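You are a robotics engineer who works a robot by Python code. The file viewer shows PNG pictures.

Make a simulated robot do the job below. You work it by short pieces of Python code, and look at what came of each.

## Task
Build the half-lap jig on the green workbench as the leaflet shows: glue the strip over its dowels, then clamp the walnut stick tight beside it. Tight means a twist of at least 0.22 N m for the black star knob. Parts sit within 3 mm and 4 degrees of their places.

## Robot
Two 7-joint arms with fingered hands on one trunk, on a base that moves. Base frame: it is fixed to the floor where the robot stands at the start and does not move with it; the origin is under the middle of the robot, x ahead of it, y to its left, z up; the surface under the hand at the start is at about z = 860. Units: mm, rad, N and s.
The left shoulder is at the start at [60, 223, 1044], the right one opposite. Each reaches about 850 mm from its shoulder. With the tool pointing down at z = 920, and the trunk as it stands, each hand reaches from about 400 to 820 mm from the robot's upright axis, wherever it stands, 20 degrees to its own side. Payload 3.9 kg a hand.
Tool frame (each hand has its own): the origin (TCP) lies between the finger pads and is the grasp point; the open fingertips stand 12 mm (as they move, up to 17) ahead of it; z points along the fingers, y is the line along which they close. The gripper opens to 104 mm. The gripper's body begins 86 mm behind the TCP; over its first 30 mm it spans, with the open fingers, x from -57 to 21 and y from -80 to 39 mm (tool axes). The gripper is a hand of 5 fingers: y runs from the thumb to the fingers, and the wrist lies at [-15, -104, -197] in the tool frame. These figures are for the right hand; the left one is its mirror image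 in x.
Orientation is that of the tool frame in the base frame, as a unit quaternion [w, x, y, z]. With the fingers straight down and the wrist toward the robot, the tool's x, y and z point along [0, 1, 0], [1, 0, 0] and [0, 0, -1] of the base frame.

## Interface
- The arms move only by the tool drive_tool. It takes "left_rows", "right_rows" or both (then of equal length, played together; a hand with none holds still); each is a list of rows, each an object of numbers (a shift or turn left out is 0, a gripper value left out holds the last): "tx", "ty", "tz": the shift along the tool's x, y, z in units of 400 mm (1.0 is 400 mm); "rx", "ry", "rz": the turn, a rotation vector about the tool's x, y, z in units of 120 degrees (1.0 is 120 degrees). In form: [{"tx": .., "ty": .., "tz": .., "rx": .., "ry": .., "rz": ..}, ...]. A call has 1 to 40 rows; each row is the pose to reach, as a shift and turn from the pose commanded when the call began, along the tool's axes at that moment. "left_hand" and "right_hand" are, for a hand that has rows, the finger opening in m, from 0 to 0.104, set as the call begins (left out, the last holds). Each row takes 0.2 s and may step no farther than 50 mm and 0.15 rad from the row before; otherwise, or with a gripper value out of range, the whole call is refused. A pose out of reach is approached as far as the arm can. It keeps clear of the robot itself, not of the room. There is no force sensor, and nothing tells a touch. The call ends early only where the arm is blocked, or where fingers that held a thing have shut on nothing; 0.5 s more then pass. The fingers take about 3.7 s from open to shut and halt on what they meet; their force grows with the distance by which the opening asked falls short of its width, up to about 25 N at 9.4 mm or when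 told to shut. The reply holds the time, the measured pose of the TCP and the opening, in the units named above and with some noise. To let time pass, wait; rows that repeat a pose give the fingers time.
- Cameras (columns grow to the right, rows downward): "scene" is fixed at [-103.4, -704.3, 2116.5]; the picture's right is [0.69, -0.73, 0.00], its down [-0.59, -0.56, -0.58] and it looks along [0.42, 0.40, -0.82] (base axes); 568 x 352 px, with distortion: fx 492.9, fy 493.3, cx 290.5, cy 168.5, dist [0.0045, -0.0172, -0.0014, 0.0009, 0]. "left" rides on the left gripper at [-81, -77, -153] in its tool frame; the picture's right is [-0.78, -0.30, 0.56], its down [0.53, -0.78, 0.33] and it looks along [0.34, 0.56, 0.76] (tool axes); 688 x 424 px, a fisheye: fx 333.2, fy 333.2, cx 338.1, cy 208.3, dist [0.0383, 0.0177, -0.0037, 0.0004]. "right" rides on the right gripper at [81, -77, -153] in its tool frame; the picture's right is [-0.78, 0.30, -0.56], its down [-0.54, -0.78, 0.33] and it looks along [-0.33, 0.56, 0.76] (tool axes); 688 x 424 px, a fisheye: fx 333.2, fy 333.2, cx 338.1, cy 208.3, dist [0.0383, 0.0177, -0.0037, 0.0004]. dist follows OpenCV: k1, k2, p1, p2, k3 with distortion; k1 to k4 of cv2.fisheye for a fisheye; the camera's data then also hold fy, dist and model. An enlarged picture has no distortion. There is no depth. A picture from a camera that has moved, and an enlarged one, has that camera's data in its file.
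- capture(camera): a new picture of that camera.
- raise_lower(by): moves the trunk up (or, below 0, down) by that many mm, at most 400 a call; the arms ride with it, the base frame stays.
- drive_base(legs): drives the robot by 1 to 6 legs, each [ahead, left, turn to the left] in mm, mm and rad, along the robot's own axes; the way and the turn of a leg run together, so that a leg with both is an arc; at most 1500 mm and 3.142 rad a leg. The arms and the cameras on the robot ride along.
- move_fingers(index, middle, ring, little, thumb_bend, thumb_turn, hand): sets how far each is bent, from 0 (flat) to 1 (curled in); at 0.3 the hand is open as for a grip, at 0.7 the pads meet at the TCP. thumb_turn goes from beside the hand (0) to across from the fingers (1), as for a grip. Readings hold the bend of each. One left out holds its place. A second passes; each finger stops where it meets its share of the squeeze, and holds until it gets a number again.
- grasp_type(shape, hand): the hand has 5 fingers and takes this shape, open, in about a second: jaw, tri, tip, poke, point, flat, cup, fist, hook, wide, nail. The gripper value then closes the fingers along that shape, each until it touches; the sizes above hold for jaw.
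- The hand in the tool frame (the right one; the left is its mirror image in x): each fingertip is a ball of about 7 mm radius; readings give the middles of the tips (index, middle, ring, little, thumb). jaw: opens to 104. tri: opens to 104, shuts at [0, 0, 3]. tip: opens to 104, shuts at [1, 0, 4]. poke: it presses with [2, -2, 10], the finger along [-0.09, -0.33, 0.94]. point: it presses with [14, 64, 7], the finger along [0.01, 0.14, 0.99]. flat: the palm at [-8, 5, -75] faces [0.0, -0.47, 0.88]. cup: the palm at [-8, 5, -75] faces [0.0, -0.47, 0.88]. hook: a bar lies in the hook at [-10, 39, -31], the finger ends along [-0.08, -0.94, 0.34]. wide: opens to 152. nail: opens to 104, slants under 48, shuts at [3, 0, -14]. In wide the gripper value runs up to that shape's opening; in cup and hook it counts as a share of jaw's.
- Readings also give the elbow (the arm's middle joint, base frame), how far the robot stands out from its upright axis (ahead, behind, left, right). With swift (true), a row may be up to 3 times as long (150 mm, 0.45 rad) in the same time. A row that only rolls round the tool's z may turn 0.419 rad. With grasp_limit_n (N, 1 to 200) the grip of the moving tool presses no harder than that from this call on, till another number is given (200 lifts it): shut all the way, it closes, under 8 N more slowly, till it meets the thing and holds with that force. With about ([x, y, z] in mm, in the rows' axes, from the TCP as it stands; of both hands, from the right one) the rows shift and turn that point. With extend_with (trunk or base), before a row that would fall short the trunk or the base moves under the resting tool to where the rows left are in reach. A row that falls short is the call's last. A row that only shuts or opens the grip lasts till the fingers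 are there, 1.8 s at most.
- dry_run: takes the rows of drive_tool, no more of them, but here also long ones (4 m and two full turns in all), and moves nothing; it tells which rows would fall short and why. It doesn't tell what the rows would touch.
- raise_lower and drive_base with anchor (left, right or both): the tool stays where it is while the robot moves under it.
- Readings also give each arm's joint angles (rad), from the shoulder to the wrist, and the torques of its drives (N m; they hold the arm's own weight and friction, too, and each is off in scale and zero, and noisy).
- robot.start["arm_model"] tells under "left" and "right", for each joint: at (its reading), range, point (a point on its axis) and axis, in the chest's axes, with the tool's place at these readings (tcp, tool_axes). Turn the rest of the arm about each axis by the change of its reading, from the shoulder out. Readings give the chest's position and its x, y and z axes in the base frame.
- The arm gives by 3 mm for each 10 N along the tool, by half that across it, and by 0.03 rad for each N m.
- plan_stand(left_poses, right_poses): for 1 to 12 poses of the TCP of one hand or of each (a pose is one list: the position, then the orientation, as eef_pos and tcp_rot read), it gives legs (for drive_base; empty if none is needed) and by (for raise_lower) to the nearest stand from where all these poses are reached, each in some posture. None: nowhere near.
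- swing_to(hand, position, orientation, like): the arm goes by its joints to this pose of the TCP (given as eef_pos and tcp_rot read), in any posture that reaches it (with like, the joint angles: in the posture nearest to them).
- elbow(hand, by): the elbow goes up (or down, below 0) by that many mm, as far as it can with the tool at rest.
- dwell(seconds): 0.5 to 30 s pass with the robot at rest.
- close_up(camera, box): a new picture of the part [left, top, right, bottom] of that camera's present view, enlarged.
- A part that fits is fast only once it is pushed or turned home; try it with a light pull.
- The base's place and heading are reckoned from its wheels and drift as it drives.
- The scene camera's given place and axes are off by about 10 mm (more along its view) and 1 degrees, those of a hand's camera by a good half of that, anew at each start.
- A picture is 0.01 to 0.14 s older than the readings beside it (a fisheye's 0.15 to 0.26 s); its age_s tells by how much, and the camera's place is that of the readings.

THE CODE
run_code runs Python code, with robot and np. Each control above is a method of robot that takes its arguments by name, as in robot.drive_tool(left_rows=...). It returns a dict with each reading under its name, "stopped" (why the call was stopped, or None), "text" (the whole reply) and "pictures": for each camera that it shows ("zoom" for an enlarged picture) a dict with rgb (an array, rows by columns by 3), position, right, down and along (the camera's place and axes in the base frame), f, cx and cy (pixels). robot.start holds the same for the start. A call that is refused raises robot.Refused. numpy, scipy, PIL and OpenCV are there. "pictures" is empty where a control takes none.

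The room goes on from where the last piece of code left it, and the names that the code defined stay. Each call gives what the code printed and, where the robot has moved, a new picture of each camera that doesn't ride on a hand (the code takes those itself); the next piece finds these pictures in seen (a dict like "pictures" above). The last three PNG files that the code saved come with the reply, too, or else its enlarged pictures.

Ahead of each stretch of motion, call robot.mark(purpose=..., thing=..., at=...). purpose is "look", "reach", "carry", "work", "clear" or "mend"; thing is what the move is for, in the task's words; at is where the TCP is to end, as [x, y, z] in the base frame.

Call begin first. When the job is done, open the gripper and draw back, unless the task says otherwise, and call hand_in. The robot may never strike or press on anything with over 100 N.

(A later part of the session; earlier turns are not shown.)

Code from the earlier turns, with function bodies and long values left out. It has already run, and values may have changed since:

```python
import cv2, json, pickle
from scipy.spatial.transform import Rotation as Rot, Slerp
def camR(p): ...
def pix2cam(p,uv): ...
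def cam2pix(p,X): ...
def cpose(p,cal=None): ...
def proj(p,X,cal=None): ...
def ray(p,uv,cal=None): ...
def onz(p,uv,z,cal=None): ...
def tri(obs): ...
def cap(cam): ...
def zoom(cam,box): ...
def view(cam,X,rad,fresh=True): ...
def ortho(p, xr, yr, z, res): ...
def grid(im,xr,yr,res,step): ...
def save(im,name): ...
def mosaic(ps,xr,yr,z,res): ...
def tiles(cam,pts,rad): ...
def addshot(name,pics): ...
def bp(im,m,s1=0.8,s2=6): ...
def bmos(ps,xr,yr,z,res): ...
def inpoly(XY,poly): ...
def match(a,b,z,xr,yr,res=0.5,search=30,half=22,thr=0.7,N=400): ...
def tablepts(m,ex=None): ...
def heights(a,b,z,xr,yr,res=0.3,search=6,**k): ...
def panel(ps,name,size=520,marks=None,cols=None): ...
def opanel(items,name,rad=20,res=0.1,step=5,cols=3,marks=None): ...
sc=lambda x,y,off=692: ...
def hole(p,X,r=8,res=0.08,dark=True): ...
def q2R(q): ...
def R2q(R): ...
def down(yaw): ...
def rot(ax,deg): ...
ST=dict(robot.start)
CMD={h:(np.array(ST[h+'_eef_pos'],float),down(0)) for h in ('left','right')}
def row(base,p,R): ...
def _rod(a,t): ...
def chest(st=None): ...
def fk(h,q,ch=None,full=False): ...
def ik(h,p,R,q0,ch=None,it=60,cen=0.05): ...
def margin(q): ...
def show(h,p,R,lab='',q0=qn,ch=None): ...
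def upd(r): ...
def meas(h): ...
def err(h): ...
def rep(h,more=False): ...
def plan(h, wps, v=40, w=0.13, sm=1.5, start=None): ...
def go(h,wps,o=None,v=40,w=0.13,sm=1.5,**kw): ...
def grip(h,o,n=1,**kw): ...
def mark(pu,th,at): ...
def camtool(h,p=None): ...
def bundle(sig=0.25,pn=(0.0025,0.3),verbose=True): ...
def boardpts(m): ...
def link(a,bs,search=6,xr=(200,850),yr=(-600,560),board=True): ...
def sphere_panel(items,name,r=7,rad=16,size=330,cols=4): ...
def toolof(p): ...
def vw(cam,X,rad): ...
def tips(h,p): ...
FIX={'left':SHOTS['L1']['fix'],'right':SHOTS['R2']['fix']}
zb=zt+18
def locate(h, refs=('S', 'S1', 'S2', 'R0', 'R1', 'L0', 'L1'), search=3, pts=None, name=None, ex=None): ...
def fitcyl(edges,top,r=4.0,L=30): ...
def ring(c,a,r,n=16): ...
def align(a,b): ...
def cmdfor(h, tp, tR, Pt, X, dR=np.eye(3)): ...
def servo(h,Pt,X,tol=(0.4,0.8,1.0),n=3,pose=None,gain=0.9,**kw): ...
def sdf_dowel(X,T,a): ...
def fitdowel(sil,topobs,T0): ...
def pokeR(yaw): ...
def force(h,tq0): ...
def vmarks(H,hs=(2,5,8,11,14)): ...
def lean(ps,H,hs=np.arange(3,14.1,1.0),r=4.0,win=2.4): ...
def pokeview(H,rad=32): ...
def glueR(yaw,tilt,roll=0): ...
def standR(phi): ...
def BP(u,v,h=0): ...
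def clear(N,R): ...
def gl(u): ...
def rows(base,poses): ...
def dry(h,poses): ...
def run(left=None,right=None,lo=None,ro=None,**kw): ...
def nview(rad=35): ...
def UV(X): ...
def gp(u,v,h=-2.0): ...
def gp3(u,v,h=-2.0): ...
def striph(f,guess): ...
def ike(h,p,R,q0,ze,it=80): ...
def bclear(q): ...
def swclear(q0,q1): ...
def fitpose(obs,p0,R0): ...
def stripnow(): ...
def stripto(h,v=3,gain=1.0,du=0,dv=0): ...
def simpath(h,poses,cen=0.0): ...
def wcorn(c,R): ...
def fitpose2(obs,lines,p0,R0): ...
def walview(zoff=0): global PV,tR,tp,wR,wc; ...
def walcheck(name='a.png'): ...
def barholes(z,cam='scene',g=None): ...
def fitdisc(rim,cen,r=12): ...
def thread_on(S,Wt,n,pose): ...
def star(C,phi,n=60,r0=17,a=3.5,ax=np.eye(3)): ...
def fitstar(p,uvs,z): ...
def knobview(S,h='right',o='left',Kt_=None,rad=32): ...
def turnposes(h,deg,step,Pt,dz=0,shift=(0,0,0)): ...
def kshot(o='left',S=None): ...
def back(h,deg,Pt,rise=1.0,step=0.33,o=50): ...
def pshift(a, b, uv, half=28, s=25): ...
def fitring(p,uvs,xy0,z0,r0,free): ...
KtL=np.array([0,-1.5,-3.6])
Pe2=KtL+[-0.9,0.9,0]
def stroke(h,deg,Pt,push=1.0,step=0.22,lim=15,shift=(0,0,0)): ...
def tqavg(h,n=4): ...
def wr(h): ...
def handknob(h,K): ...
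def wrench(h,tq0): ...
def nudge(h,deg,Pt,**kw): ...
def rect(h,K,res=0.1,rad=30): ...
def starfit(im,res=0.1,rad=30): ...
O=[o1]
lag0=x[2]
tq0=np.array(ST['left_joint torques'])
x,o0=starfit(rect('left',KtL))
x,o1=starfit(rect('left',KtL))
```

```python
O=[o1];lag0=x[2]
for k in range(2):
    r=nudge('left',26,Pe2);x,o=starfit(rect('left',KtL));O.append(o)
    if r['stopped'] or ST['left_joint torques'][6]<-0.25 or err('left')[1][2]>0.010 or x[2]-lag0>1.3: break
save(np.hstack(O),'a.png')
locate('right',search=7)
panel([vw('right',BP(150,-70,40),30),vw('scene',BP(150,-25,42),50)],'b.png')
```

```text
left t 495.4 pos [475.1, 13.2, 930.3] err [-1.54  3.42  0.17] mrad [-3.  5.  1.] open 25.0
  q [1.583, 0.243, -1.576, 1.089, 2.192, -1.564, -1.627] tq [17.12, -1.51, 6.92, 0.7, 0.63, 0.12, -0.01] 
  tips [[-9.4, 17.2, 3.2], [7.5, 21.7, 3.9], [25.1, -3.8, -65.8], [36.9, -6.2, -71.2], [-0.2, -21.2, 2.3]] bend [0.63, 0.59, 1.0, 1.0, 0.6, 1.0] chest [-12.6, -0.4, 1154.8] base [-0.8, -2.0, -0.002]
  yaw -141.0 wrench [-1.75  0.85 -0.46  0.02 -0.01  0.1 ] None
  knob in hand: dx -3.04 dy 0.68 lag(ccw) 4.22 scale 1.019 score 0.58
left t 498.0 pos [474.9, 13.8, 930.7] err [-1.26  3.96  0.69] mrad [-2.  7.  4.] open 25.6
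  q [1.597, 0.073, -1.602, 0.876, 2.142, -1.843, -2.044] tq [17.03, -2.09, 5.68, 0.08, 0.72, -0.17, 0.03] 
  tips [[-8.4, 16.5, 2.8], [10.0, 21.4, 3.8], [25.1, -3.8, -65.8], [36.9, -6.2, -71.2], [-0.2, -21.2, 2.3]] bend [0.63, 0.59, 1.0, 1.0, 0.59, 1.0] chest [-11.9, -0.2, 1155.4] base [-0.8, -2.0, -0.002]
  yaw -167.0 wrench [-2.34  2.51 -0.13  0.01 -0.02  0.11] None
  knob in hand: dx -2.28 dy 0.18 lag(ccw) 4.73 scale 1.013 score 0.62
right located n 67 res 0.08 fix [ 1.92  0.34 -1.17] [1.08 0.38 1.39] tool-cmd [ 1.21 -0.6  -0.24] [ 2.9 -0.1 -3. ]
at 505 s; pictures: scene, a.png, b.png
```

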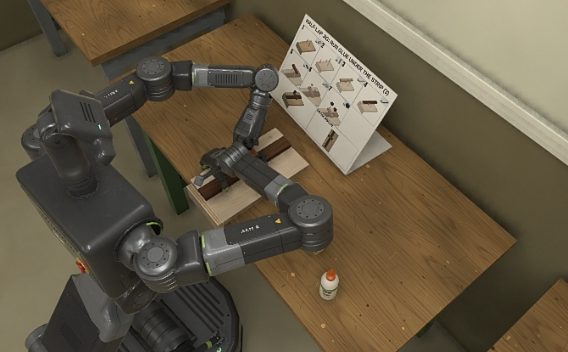

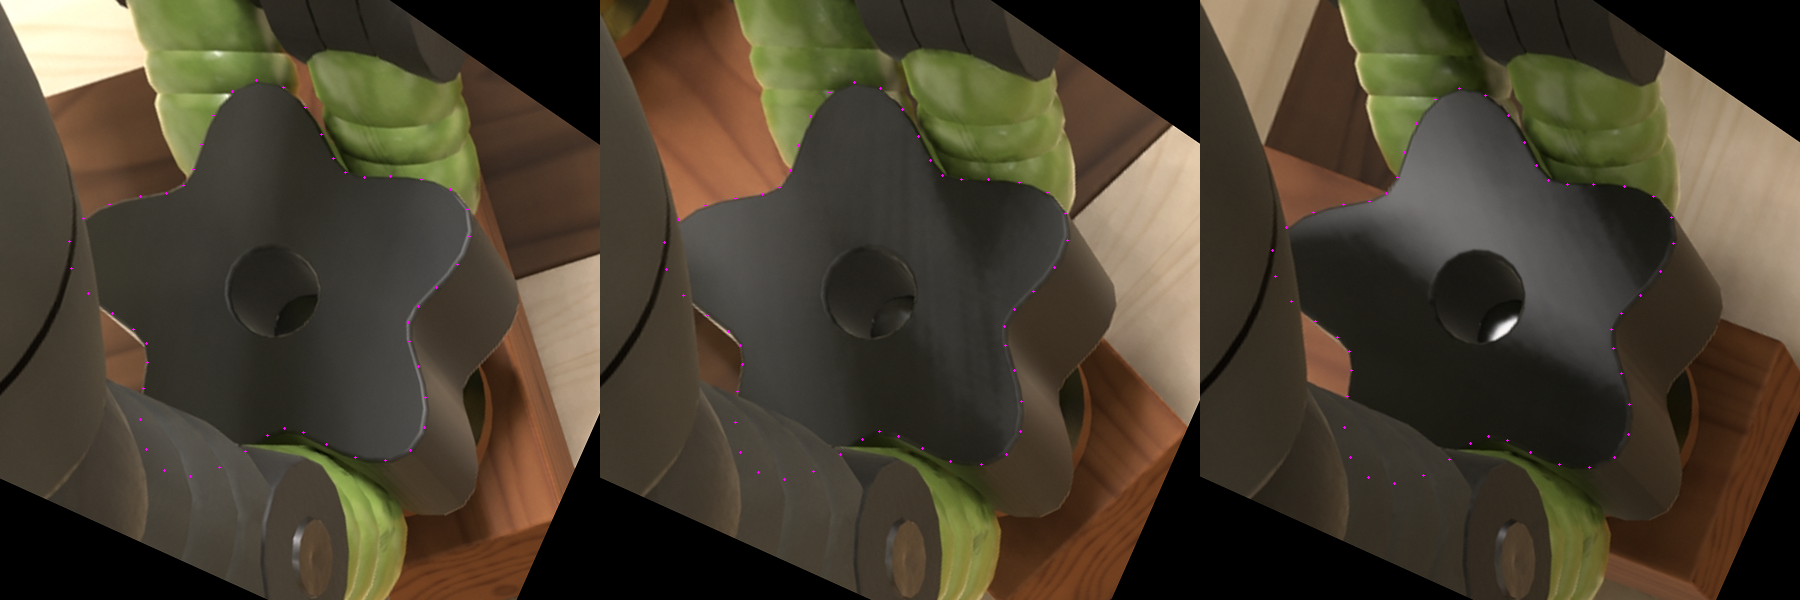

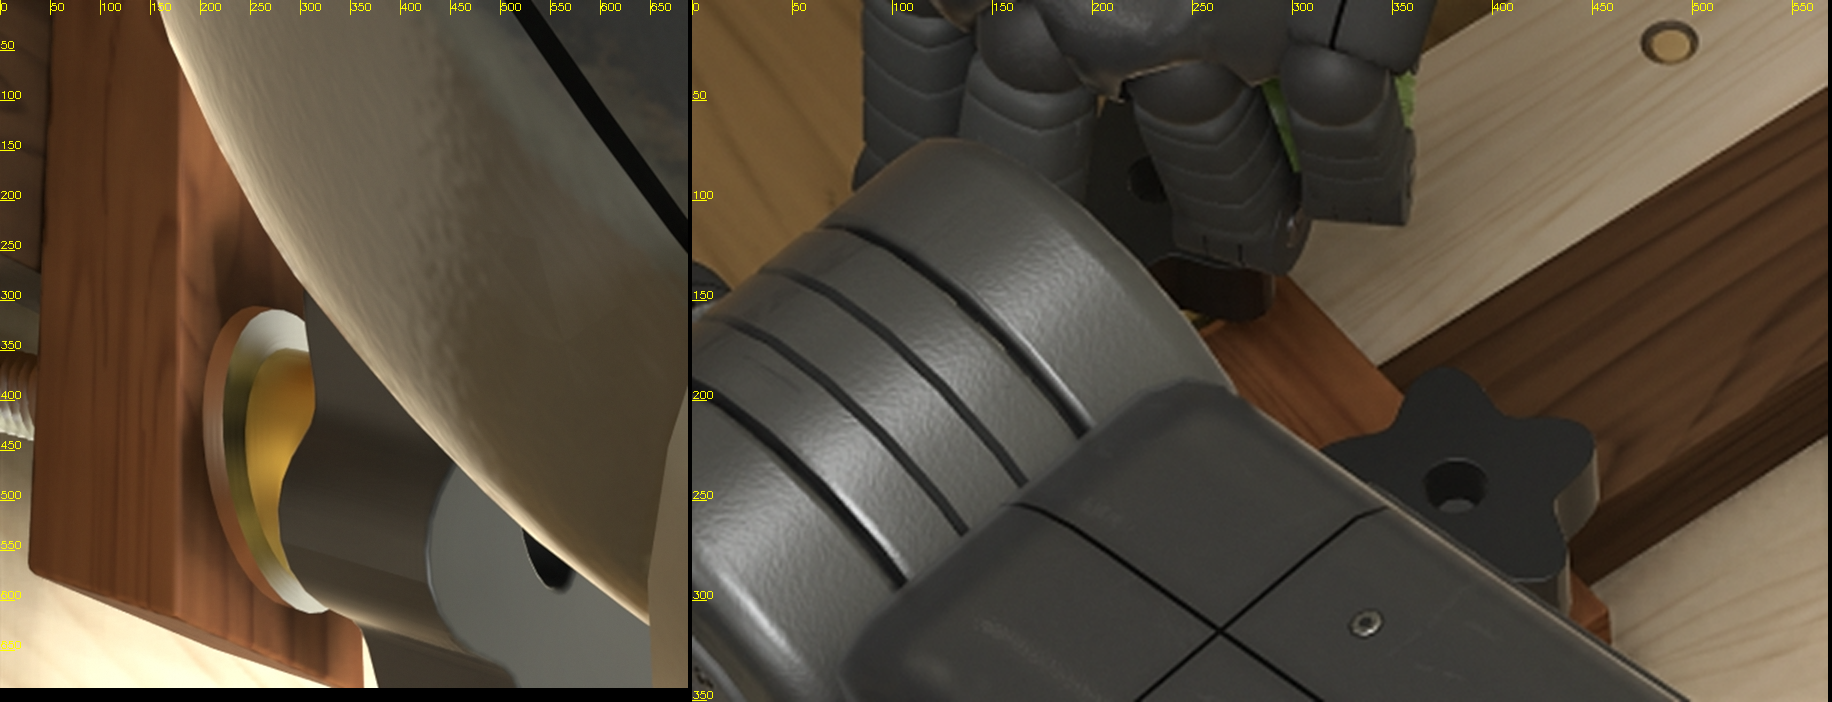

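```python
back('left',72,Pe2,o=46,rise=0.5,step=0.25)
tq0=np.array(ST['left_joint torques']);print(tq0);x,o0=starfit(rect('left',KtL));lag0=4.7
r=stroke('left',36,Pe2,push=0.3,step=0.14,lim=20);print(wrench('left',tq0))
x,o1=starfit(rect('left',KtL));O=[o0,o1]
if not(r['stopped'] or ST['left_joint torques'][6]<-0.22 or err('left')[1][2]>0.010 or x[2]-lag0>1.5):
    r=nudge('left',36,Pe2);x,o=starfit(rect('left',KtL));O.append(o)
save(np.hstack(O),'a.png')
```

```text
left t 508.2 pos [476.6, 10.8, 932.0] err [-0.78  0.62  1.48] mrad [-3. -2.  5.] open 45.5
[15.5  -0.44  8.08 -0.04  0.3   0.66  0.03]
  knob in hand: dx -0.79 dy -0.16 lag(ccw) 4.09 scale 1.004 score 0.72
left t 512.0 pos [475.2, 11.8, 931.5] err [-1.62  1.99  1.43] mrad [-1.  8.  2.] open 23.5
  q [1.602, 0.304, -1.604, 1.178, 2.213, -1.435, -1.475] tq [15.83, -1.59, 7.21, 0.43, 0.88, -0.05, -0.04] 
  tips [[-8.1, 16.8, 4.0], [10.0, 21.6, 4.1], [24.7, -4.8, -65.7], [37.5, -4.8, -71.3], [-0.6, -21.2, 2.5]] bend [0.62, 0.6, 1.0, 1.0, 0.6, 1.0] chest [-11.6, -0.2, 1153.4] base [-0.8, -2.0, -0.002]
[-2.71  1.71 -0.77 -0.01 -0.01  0.24]
  knob in hand: dx -1.84 dy 0.55 lag(ccw) 5.91 scale 1.010 score 0.61
left t 514.9 pos [475.1, 11.6, 931.4] err [-1.06  1.76  1.49] mrad [-1.  1. 11.] open 23.2
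  q [1.607, 0.077, -1.616, 0.883, 2.159, -1.831, -2.035] tq [16.63, -2.07, 5.87, 1.09, 0.94, -0.31, -0.12] 
  tips [[-8.1, 16.8, 4.0], [9.8, 20.3, 4.1], [24.9, -3.8, -64.5], [37.5, -4.8, -71.3], [-2.1, -21.1, 3.3]] bend [0.62, 0.6, 1.0, 1.0, 0.6, 1.0] chest [-11.3, -0.4, 1153.3] base [-0.8, -2.0, -0.002]
  yaw -167.0 wrench [-2.15  4.24 -0.65  0.   -0.01  0.36] None
  knob in hand: dx -1.51 dy 0.36 lag(ccw) 8.78 scale 1.010 score 0.57
at 516 s; pictures: scene, a.png
```

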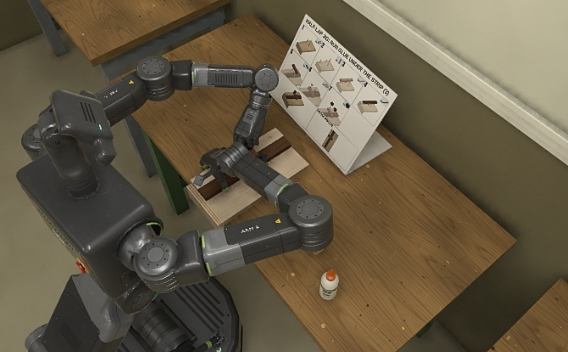

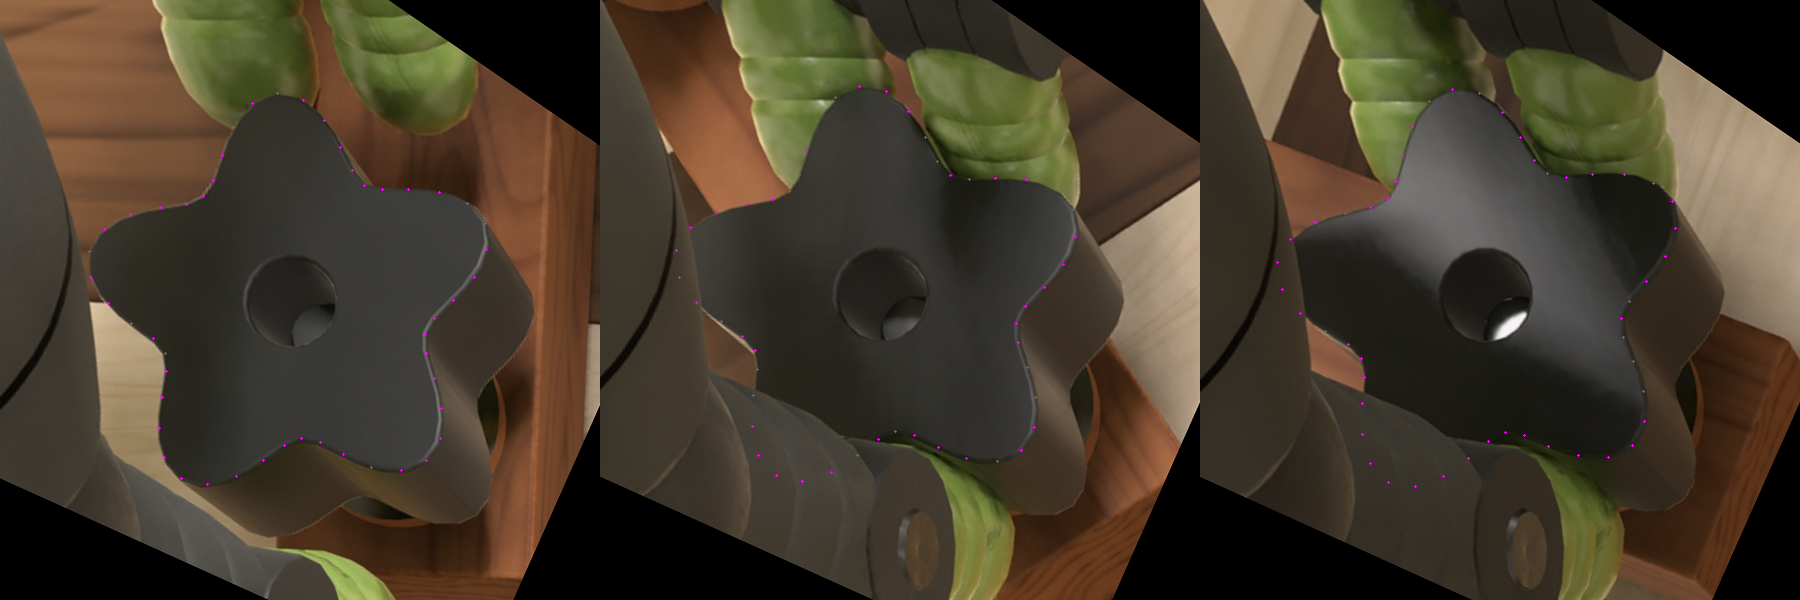

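```python
def springback(h,o=46,**kw):
    a=[locate(h,search=7,**kw) for i in range(2)];t0=np.array(ST[h+'_joint torques']);e0=err(h)[1]
    r=run(**{h:[CMD[h]],h[0]+'o':o});rep(h,True)
    b=[locate(h,search=7,**kw) for i in range(2)]
    for (p0,R0),(p1,R1) in zip(a,b): print('  spring-back mrad',(Rot.from_matrix(R1@R0.T).as_rotvec()*1000).round(1),'mm',p1-p0)
    print('  readings mrad',(err(h)[1]-e0)*1000,'wrench released',-wrench(h,t0))
mark('work','black star knob',CMD['left'][0])
springback('left')
x,o0=starfit(rect('left',KtL));save(o0,'a.png')
```

```text
left located n 223 res 0.16 fix [-0.85  0.09 -2.53] [-1.27  2.47 -0.24] tool-cmd [-3.19  3.54  1.12] [-4.9  5.9  8.5]
left located n 191 res 0.10 fix [ 1.34 -0.08 -0.45] [-1.42  2.24  0.03] tool-cmd [-2.76  3.84  0.97] [-3.5  7.3 10.9]
left t 529.1 pos [475.0, 10.9, 931.4] err [-1.16  1.06  1.49] mrad [-3.  5.  4.] open 46.7
  q [1.607, 0.072, -1.616, 0.878, 2.157, -1.836, -2.044] tq [16.95, -0.52, 5.95, -0.13, 0.55, -0.28, 0.04] 
  tips [[-9.1, 29.9, 4.2], [9.0, 30.2, 4.2], [26.2, -6.2, -56.0], [36.2, -7.1, -61.9], [0.3, -31.4, 4.0]] bend [0.52, 0.52, 0.96, 0.97, 0.52, 1.0] chest [-11.6, -0.6, 1153.3] base [-0.8, -2.0, -0.002]
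left located n 207 res 0.14 fix [-0.5   0.45  0.8 ] [-0.59  1.22 -0.58] tool-cmd [-2.77  2.96  1.01] [-4.3  5.2  3.6]
left located n 198 res 0.11 fix [0.09 0.55 0.42] [-0.68  1.06 -0.69] tool-cmd [-3.04  2.6   0.79] [-3.7  5.3  3.3]
  spring-back mrad [ 0.6 -0.6 -4.9] mm [ 0.41 -0.58 -0.11]
  spring-back mrad [-0.2 -2.  -7.6] mm [-0.28 -1.24 -0.17]
  readings mrad [-1.87  4.04 -7.2 ] wrench released [ 1.07  2.25  0.63  0.01 -0.01  0.19]
  knob in hand: dx -1.20 dy -0.16 lag(ccw) 4.79 scale 1.009 score 0.71
at 541 s; pictures: scene, a.png
```

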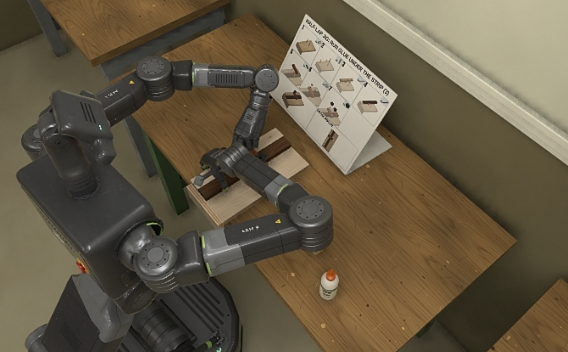

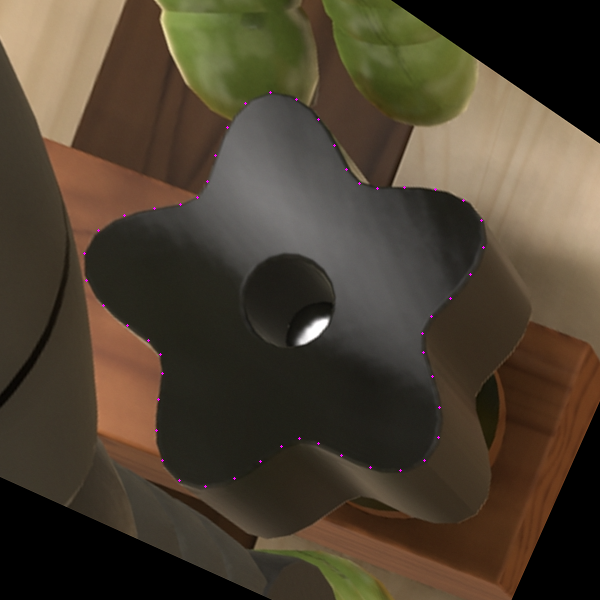

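```python
pl=turnposes('left',-72,0.25,Pe2,shift=(0,0,0.6));mark('work','black star knob',pl[-1][0])
run(left=pl);rep('left')
tq0=np.array(ST['left_joint torques']);print(tq0);x,o0=starfit(rect('left',KtL))
r=stroke('left',28,Pe2,push=0.3,step=0.12,lim=25);print(wrench('left',tq0))
x,o1=starfit(rect('left',KtL));O=[o0,o1]
x,o1=starfit(rect('left',KtL));O.append(o1)
save(np.hstack(O),'a.png')
```

```text
left t 543.6 pos [475.0, 12.4, 931.4] err [-2.38  2.22  0.88] mrad [2. 3. 3.] open 46.9
[15.51 -0.34  8.01 -0.01  0.31  0.59  0.05]
  knob in hand: dx -1.51 dy 1.32 lag(ccw) 4.84 scale 1.010 score 0.73
left t 547.6 pos [476.7, 12.2, 930.1] err [-0.27  2.34 -0.  ] mrad [-1.  1. 13.] open 24.0
  q [1.595, 0.358, -1.597, 1.26, 2.182, -1.326, -1.326] tq [15.3, -2.06, 6.99, 1.75, 1.02, -0.67, -0.11] 
  tips [[-8.2, 18.3, 4.4], [10.2, 21.7, 3.9], [25.2, -5.0, -65.0], [36.9, -5.0, -70.3], [-5.7, -19.3, 2.1]] bend [0.61, 0.6, 1.0, 1.0, 0.61, 0.99] chest [-11.5, 0.2, 1154.8] base [-0.8, -2.0, -0.002]
[-5.04  1.94 -0.49  0.   -0.01  0.46]
  knob in hand: dx -0.72 dy 1.51 lag(ccw) 14.33 scale 1.011 score 0.59
  knob in hand: dx -1.95 dy 1.92 lag(ccw) 9.60 scale 1.012 score 0.62
at 550 s; pictures: scene, a.png
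```

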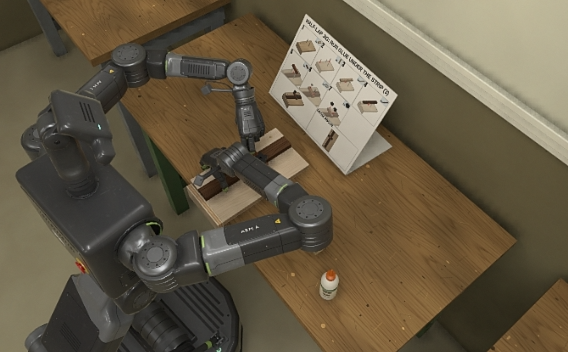

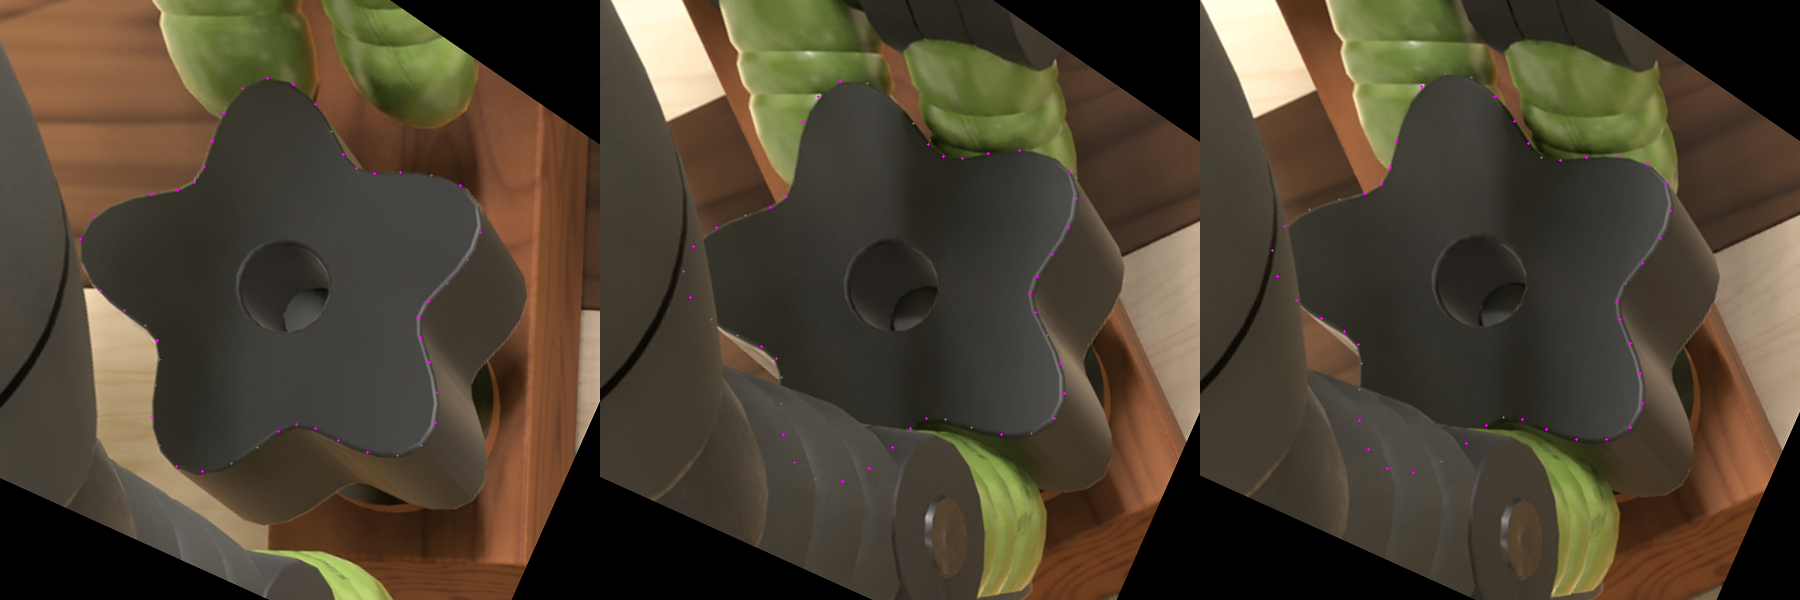

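```python
def still(h,K,sec=0.5):
    upd(robot.dwell(seconds=sec));rep(h,True);print('  wrench',wrench(h,tq0));return starfit(rect(h,K))
x,o0=still('left',KtL);x,o1=starfit(rect('left',KtL))
save(np.hstack([o0,o1]),'a.png')
```

```text
left t 552.3 pos [475.9, 12.9, 931.2] err [-1.07  3.04  1.1 ] mrad [-2.  5. 17.] open 23.9
  q [1.595, 0.358, -1.597, 1.262, 2.182, -1.326, -1.323] tq [16.56, -1.72, 7.9, -0.1, 0.37, 0.68, -0.45] 
  tips [[-8.9, 17.0, 3.8], [8.9, 22.3, 4.2], [25.1, -3.9, -66.5], [36.5, -5.1, -70.5], [-0.1, -20.1, 2.9]] bend [0.62, 0.59, 1.0, 1.0, 0.6, 1.0] chest [-11.8, 0.7, 1155.3] base [-0.8, -2.0, -0.002]
  wrench [ 1.81  0.53 -0.32 -0.   -0.    0.56]
  knob in hand: dx -2.53 dy 1.56 lag(ccw) 6.32 scale 1.013 score 0.63
  knob in hand: dx -2.67 dy 1.65 lag(ccw) 5.89 scale 1.013 score 0.63
at 555 s; pictures: scene, a.png
```

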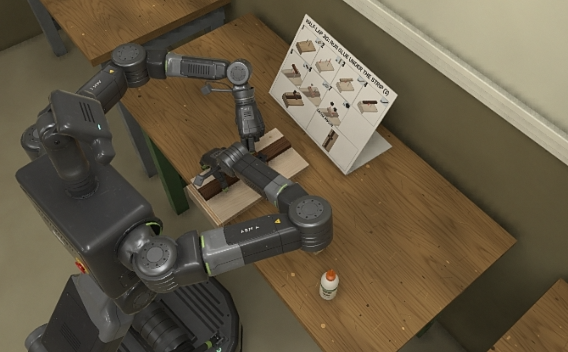

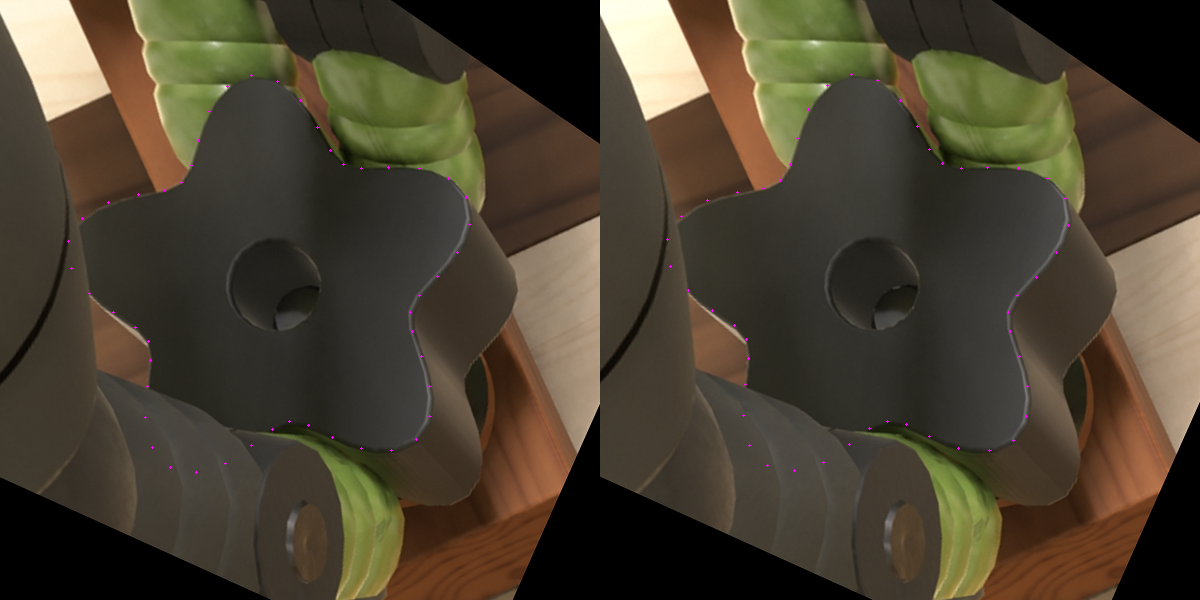

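```python
mark('clear','black star knob',[530,225,995])
springback('left')
x,o0=starfit(rect('left',KtL))
ps=vw('scene',BP(150,-70,58),35)
opanel([(ps,BP(150,-70,58.8))],'a.png',rad=30,res=0.1,step=10,marks=star(BP(150,-70,58.8),130,30))
```

```text
left located n 102 res 0.11 fix [0.88 0.73 0.04] [-1.48  0.24  0.96] tool-cmd [-3.51  1.89  0.4 ] [-3.   3.9 13.2]
left located n 107 res 0.12 fix [2.32 0.59 0.5 ] [-1.    0.95 -0.43] tool-cmd [-3.67  2.5   0.27] [-0.4  4.   8.2]
left t 568.5 pos [475.8, 12.0, 930.8] err [-1.17  2.14  0.7 ] mrad [-1.  3.  2.] open 47.6
  q [1.595, 0.353, -1.597, 1.255, 2.182, -1.335, -1.335] tq [16.3, -0.31, 7.63, 0.19, 0.63, 0.24, 0.01] 
  tips [[-9.3, 31.2, 3.4], [9.4, 30.1, 3.1], [24.5, -6.8, -58.3], [35.7, -8.5, -60.9], [0.3, -31.4, 2.4]] bend [0.52, 0.52, 0.97, 0.97, 0.51, 1.0] chest [-11.6, 0.5, 1156.2] base [-0.8, -2.0, -0.002]
left located n 103 res 0.11 fix [1.14 0.48 1.68] [-1.32  0.63  0.59] tool-cmd [-2.41  1.92  0.21] [-1.5  2.6  1.8]
left located n 104 res 0.11 fix [1.27 0.46 1.55] [-1.36  0.55  0.63] tool-cmd [-2.44  1.84  0.24] [-1.3  2.5  1.8]
  spring-back mrad [  1.5  -1.3 -11.4] mm [ 1.1   0.03 -0.19]
  spring-back mrad [-0.8 -1.5 -6.5] mm [ 1.23 -0.66 -0.02]
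  readings mrad [  1.37  -2.53 -14.55] wrench released [ 3.28  0.4   0.95  0.   -0.    0.43]
  knob in hand: dx -1.64 dy 1.56 lag(ccw) 5.27 scale 1.013 score 0.69
at 582 s; pictures: scene, a.png
```

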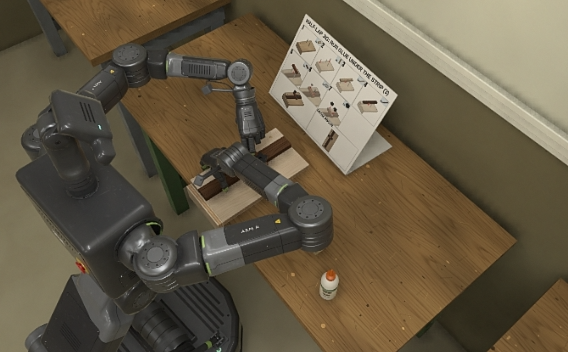

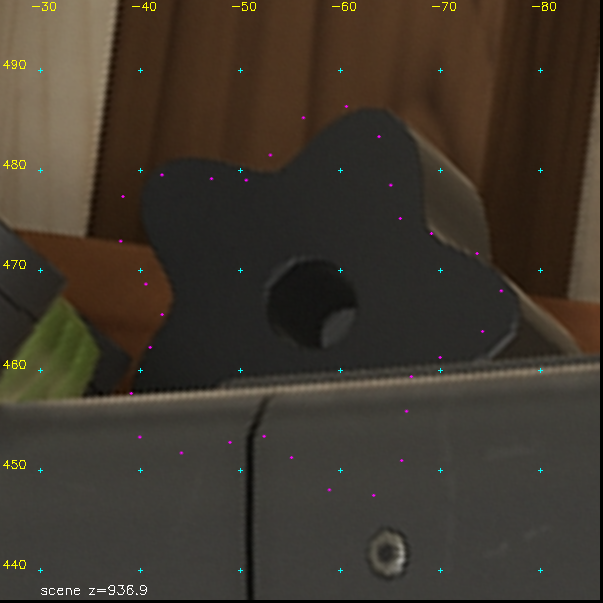

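```python
pL,RL_=CMD['left'];pR,RR_=CMD['right']
plL=plan('left',[(pL+[0,0,35],RL_,16),(pL+[20,70,65],down(-112),36),(np.array([530,225,995.]),down(-98),36)])
plR=[CMD['right']]+plan('right',[(pR+[0,0,30],RR_,10),(pR+[5,-8,72],RR_,12)])
mark('clear','walnut stick',plR[-1][0])
r=run(left=[CMD['left']]+plL,right=plR,ro=97);rep('left');rep('right');print(r['stopped'])
K2=np.array([466.7,-56.6,zb+58.8]);R122=down(122);Kt=np.array([0.3,-1.3,-3.5])
tgt=K2+[0,0,20]-R122@Kt-[0.5,0.8,0.3]
wps=[(tgt+[-40,15,15],down(110),22),(tgt,R122,12)]
pl=plan('right',wps);c=simpath('right',pl,cen=0.005)
if c>40 and not r['stopped']:
    mark('reach','black star knob',tgt-[0,0,20])
    run(right=pl,ro=48);rep('right');print(ST['right_elbow'])
    tp,tR=locate('right',search=7);locate('left',search=7)
    pa,pb=vw('right',K2,40),vw('left',BP(150,-35,45),55)
    panel([pa,pb],'a.png',marks=list(star(K2,122,30))+[K2])
    walcheck('b.png')
```

```text
left t 587.3 pos [526.3, 227.6, 996.8] err [-3.7  2.6  1.8] mrad [0. 2. 2.] open 47.6
right t 587.3 pos [348.0, 2.4, 962.1] err [-0.11 -0.59 -0.83] mrad [ 0.  2. -3.] open 94.8
None
elbow z 1136.0 end [ 325. -356. 1136.] m 0.58 {'hand': 339, 'wrist': 329, 'fore': 114, 'upper': 107, 'cam': 303, 'elbow': 81}
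right t 589.8 pos [464.7, -57.2, 954.9] err [-1.07 -1.06  1.84] mrad [0. 6. 1.] open 48.3
[324.1, -357.3, 1149.8]
right located n 82 res 0.06 fix [ 0.44 -0.61  0.36] [ 1.48 -0.51  0.58] tool-cmd [0.18 0.1  1.14] [3.2 2.5 0.7]
left located n 282 res 0.10 fix [0.38 2.61 0.76] [-0.06  0.68  0.04] tool-cmd [-4.72  1.49  1.39] [-1.  -0.6  1. ]
at 590 s; pictures: scene, a.png, b.png
```

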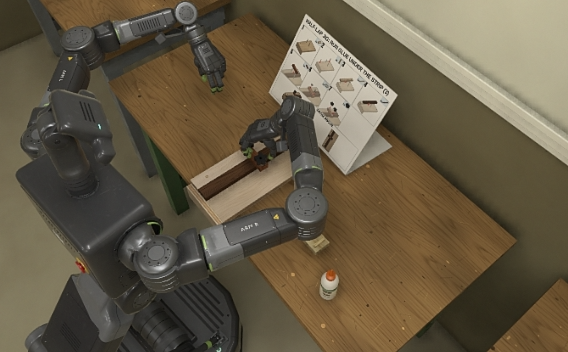

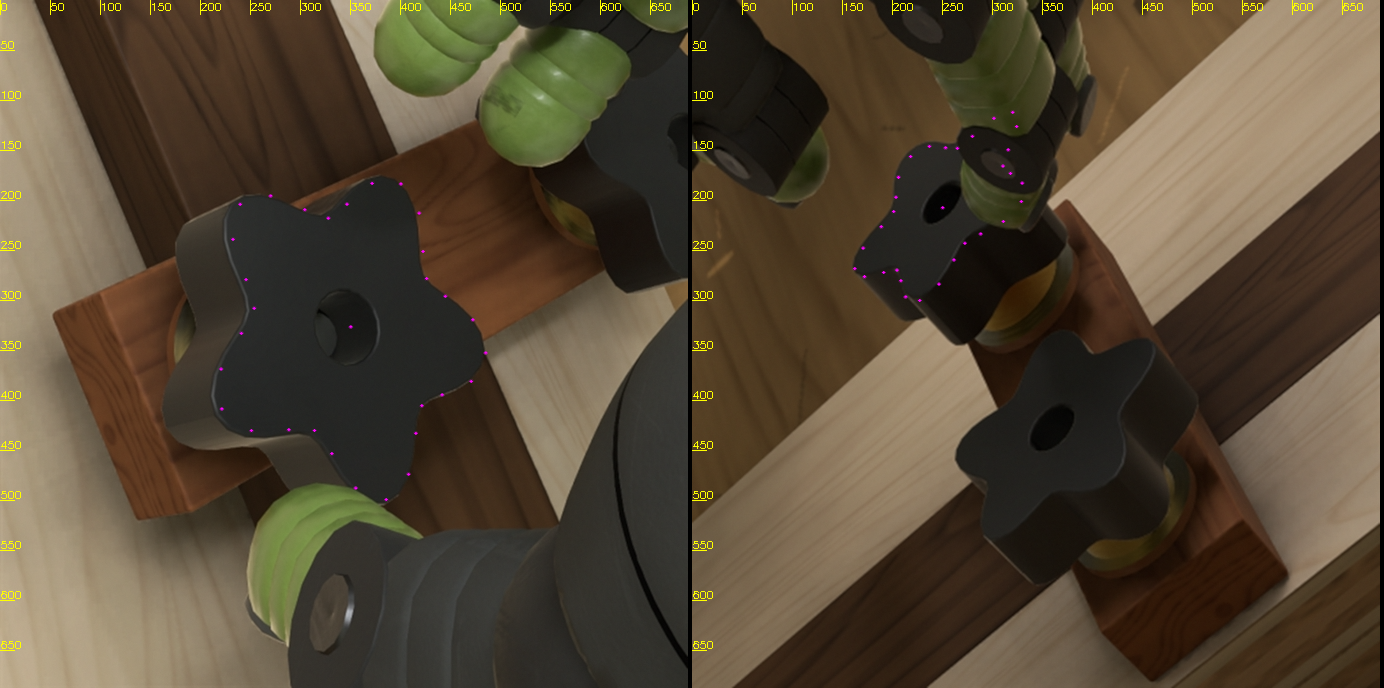

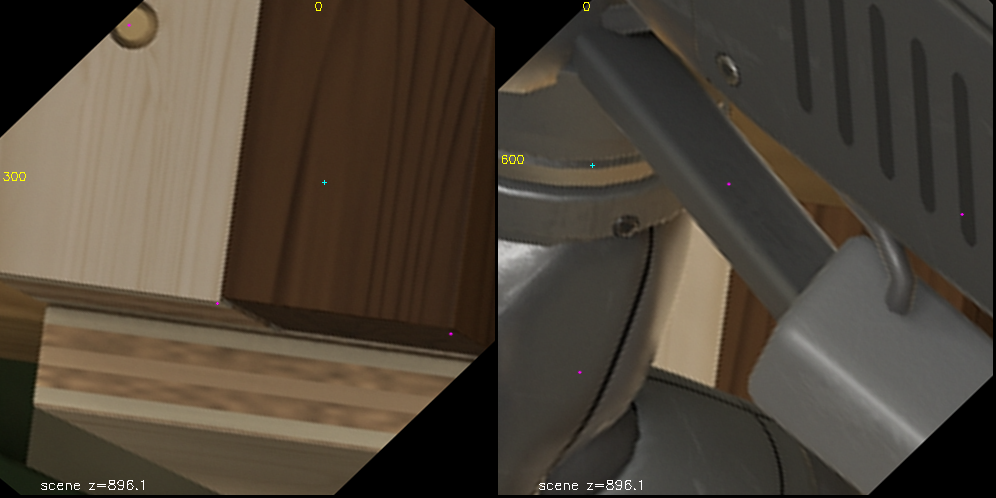

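```python
K2=onz(pa,np.array([347,327.]),zb+58.9);print(K2)
Kt=np.array([0.3,-1.0,-3.2])
p,Rn=cmdfor('right',tp,tR,Kt,K2)
mark('reach','black star knob',p)
go('right',[(p,Rn)],v=8)
x,o0=starfit(rect('right',Kt));O=[o0];lag0=x[2]
for k in range(2):
    r=stroke('right',144,Kt,push=0.6,lim=18);print(ST['right_elbow'])
    x,o=starfit(rect('right',Kt));O.append(o)
    if r['stopped'] or abs(err('right')[1][2])>0.009 or x[2]-lag0>4: print('resist');break
    r=back('right',144,Kt,rise=0.6,o=46,step=0.3);print(ST['right_elbow'])
    if r['stopped'] or ST['right_elbow'][2]<1118: break
save(np.hstack(O),'a.png')
```

```text
[466.49 -57.11 936.96]
right t 591.1 pos [464.7, -56.4, 932.4] err [-1.33 -0.2  -0.23] mrad [ 0.  6. -1.] open 48.3
  knob in hand: dx 0.30 dy -0.17 lag(ccw) 1.42 scale 1.012 score 0.67
right t 595.5 pos [467.6, -58.3, 932.3] err [ 0.48 -0.44  0.87] mrad [2. 1. 1.] open 26.0
  q [1.796, 0.386, -1.824, 1.953, 1.045, -1.585, 1.991] tq [18.35, -0.36, 7.47, -0.83, -0.44, -0.19, -0.12] 
  tips [[9.6, 19.4, 3.8], [-9.5, 18.0, 2.6], [-24.9, -5.2, -66.0], [-37.1, -5.0, -69.3], [0.1, -21.2, 1.9]] bend [0.6, 0.62, 1.0, 1.0, 0.58, 1.0] chest [-12.5, 1.1, 1152.8] base [-0.8, -2.0, -0.002]
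[332.5, -327.2, 1200.5]
  knob in hand: dx 0.14 dy 0.94 lag(ccw) 1.46 scale 1.016 score 0.68
right t 599.3 pos [466.7, -55.6, 932.0] err [ 0.67  0.6  -0.03] mrad [ 1.  2. -1.] open 45.5
[326.8, -359.3, 1141.1]
right t 603.4 pos [467.8, -56.2, 931.3] err [0.68 1.66 0.47] mrad [ 1. -4. -0.] open 25.0
  q [1.78, 0.382, -1.822, 1.95, 1.03, -1.592, 1.995] tq [20.3, 0.91, 8.24, -1.87, -1.32, -0.92, 0.12] 
  tips [[9.5, 20.2, 3.8], [-9.6, 16.6, 3.0], [-25.4, -3.2, -65.6], [-37.5, -5.9, -69.7], [-1.4, -21.0, 2.2]] bend [0.6, 0.63, 1.0, 1.0, 0.59, 1.0] chest [-12.5, 0.8, 1155.3] base [-0.8, -2.0, -0.002]
[331.3, -328.2, 1198.2]
  knob in hand: dx 1.10 dy 1.67 lag(ccw) 6.97 scale 1.025 score 0.70
resist
at 603 s; pictures: scene, a.png
```

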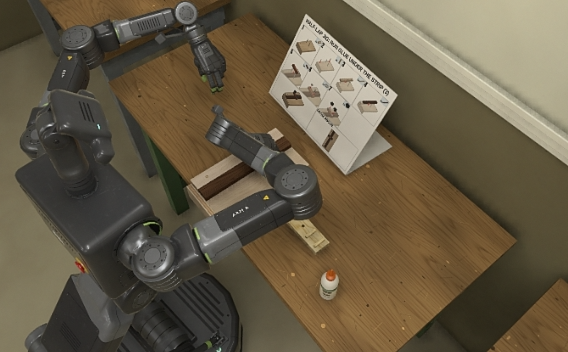

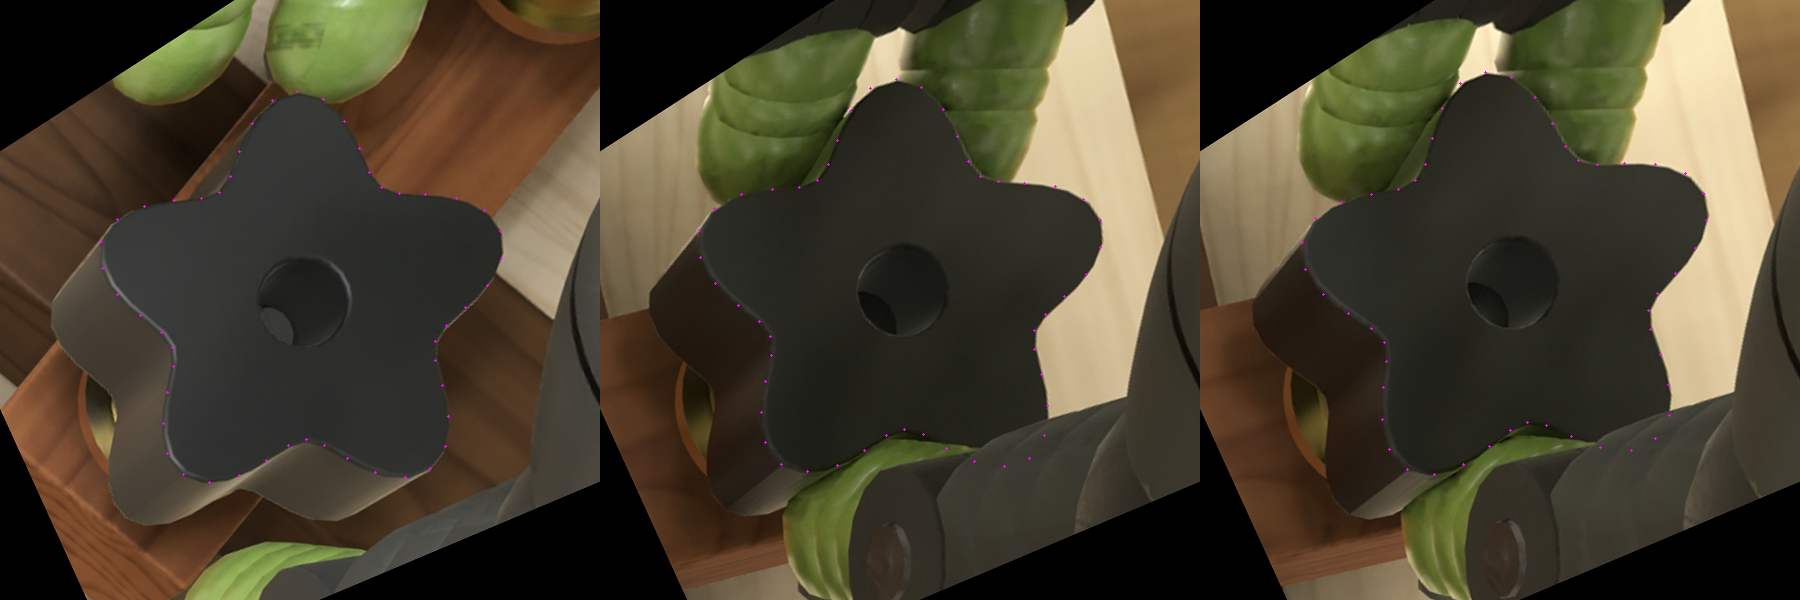

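```python
tq0=np.array([18.35,-0.36,7.47,-0.83,-0.44,-0.19,-0.12])
x,o0=still('right',Kt)
locate('left',search=7)
pb=vw('left',BP(150,-35,45),55);pc=vw('left',K2-[0,0,14],24)
panel([pb,pc],'b.png',marks=[K2]+list(ring(K2-[0,0,22.9],[0,0,1],12,16)));save(o0,'a.png')
```

```text
right t 603.9 pos [467.7, -56.3, 931.2] err [0.58 1.56 0.37] mrad [-2. -4. -0.] open 25.3
  q [1.78, 0.382, -1.822, 1.95, 1.031, -1.592, 1.993] tq [20.96, 0.78, 8.52, -1.74, -1.36, -0.62, 0.09] 
  tips [[9.5, 20.2, 3.8], [-9.6, 16.6, 3.0], [-25.4, -3.2, -65.6], [-37.5, -5.9, -69.7], [-1.4, -21.0, 2.2]] bend [0.59, 0.63, 1.0, 1.0, 0.59, 1.0] chest [-12.7, 0.7, 1155.3] base [-0.8, -2.0, -0.002]
  wrench [ 0.16  2.7  -4.17 -0.01  0.    0.16]
  knob in hand: dx 1.04 dy 1.37 lag(ccw) 6.81 scale 1.024 score 0.70
left located n 252 res 0.09 fix [0.32 2.4  0.82] [-0.15  0.68  0.29] tool-cmd [-4.98  1.66  1.38] [-1.3 -1.   1.1]
at 604 s; pictures: scene, b.png, a.png
```

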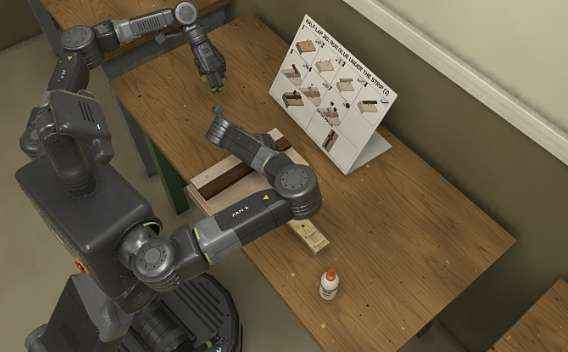

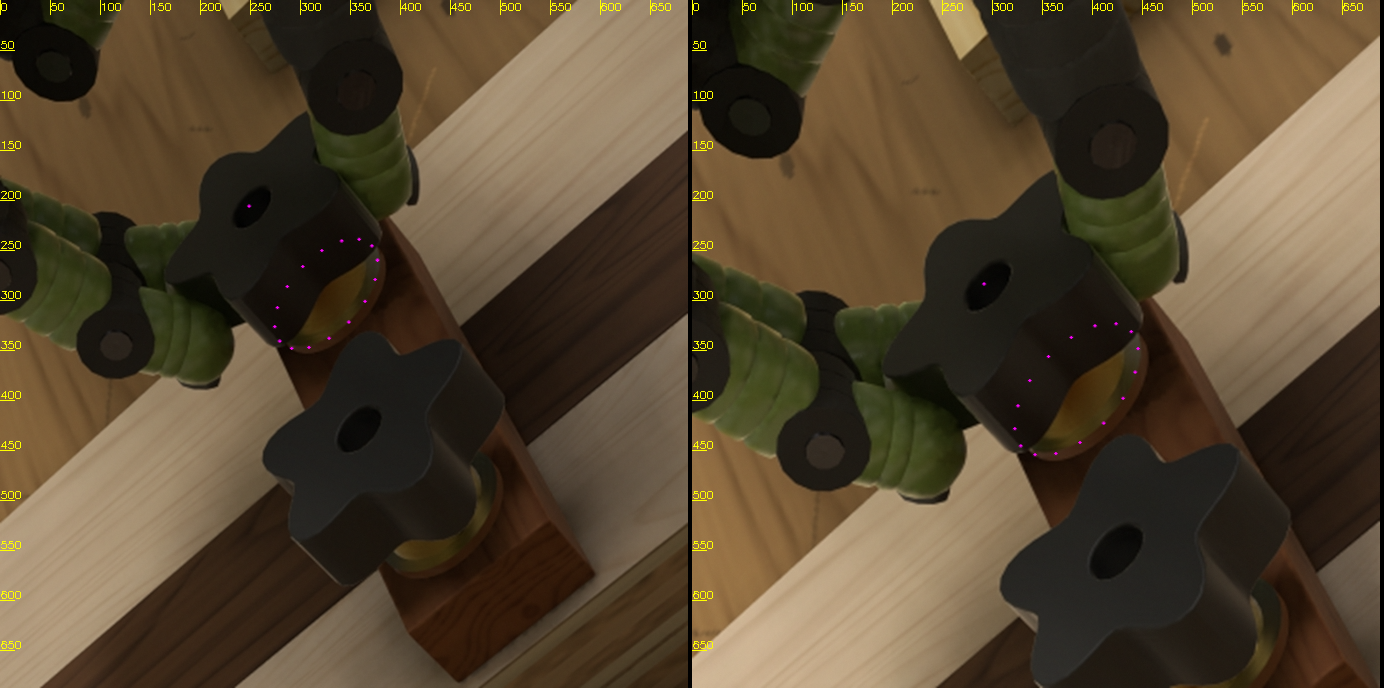

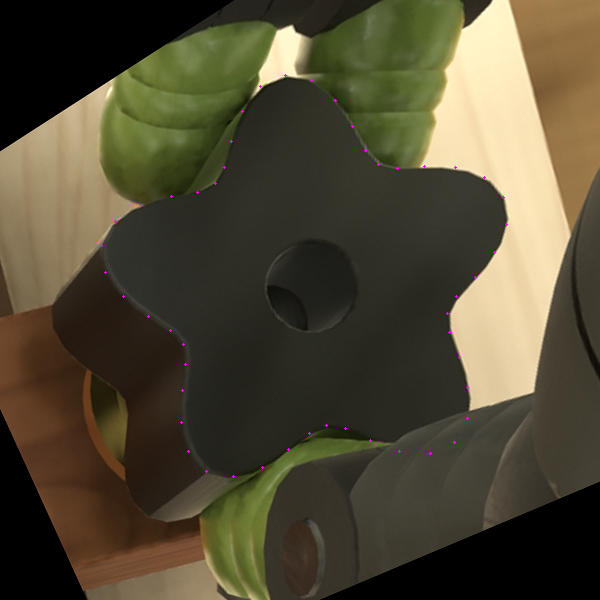

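```python
r=back('right',149,Kt,rise=0.9,o=46,step=0.3);print(ST['right_elbow'])
x,o0=starfit(rect('right',Kt));O=[o0]
r=stroke('right',70,Kt,push=0.8,lim=25,step=0.18);print(ST['right_elbow'])
x,o=starfit(rect('right',Kt));O.append(o);tq0=np.array(ST['right_joint torques'])
save(np.hstack(O),'a.png')
```

```text
right t 607.7 pos [466.4, -56.7, 932.2] err [ 0.46 -0.48  0.47] mrad [-2. -1.  3.] open 45.8
[329.6, -350.1, 1137.8]
  knob in hand: dx -0.02 dy 0.44 lag(ccw) 1.09 scale 1.015 score 0.66
right t 611.1 pos [466.9, -56.8, 931.3] err [-0.2  -0.27  0.66] mrad [ 6. -2.  6.] open 20.8
  q [1.798, 0.696, -1.868, 1.888, 1.489, -0.71, 0.244] tq [19.49, 0.87, 8.33, -1.87, -0.61, 0.64, 0.03] 
  tips [[10.5, 19.2, 3.4], [-9.4, 16.0, 3.2], [-24.4, -4.7, -65.3], [-36.6, -6.4, -70.0], [-2.3, -21.2, 1.5]] bend [0.6, 0.64, 1.0, 1.0, 0.59, 1.0] chest [-13.1, 1.2, 1154.8] base [-0.8, -2.0, -0.002]
[288.0, -417.7, 1194.8]
  knob in hand: dx 0.54 dy 0.88 lag(ccw) 9.84 scale 1.015 score 0.64
at 611 s; pictures: scene, a.png
```

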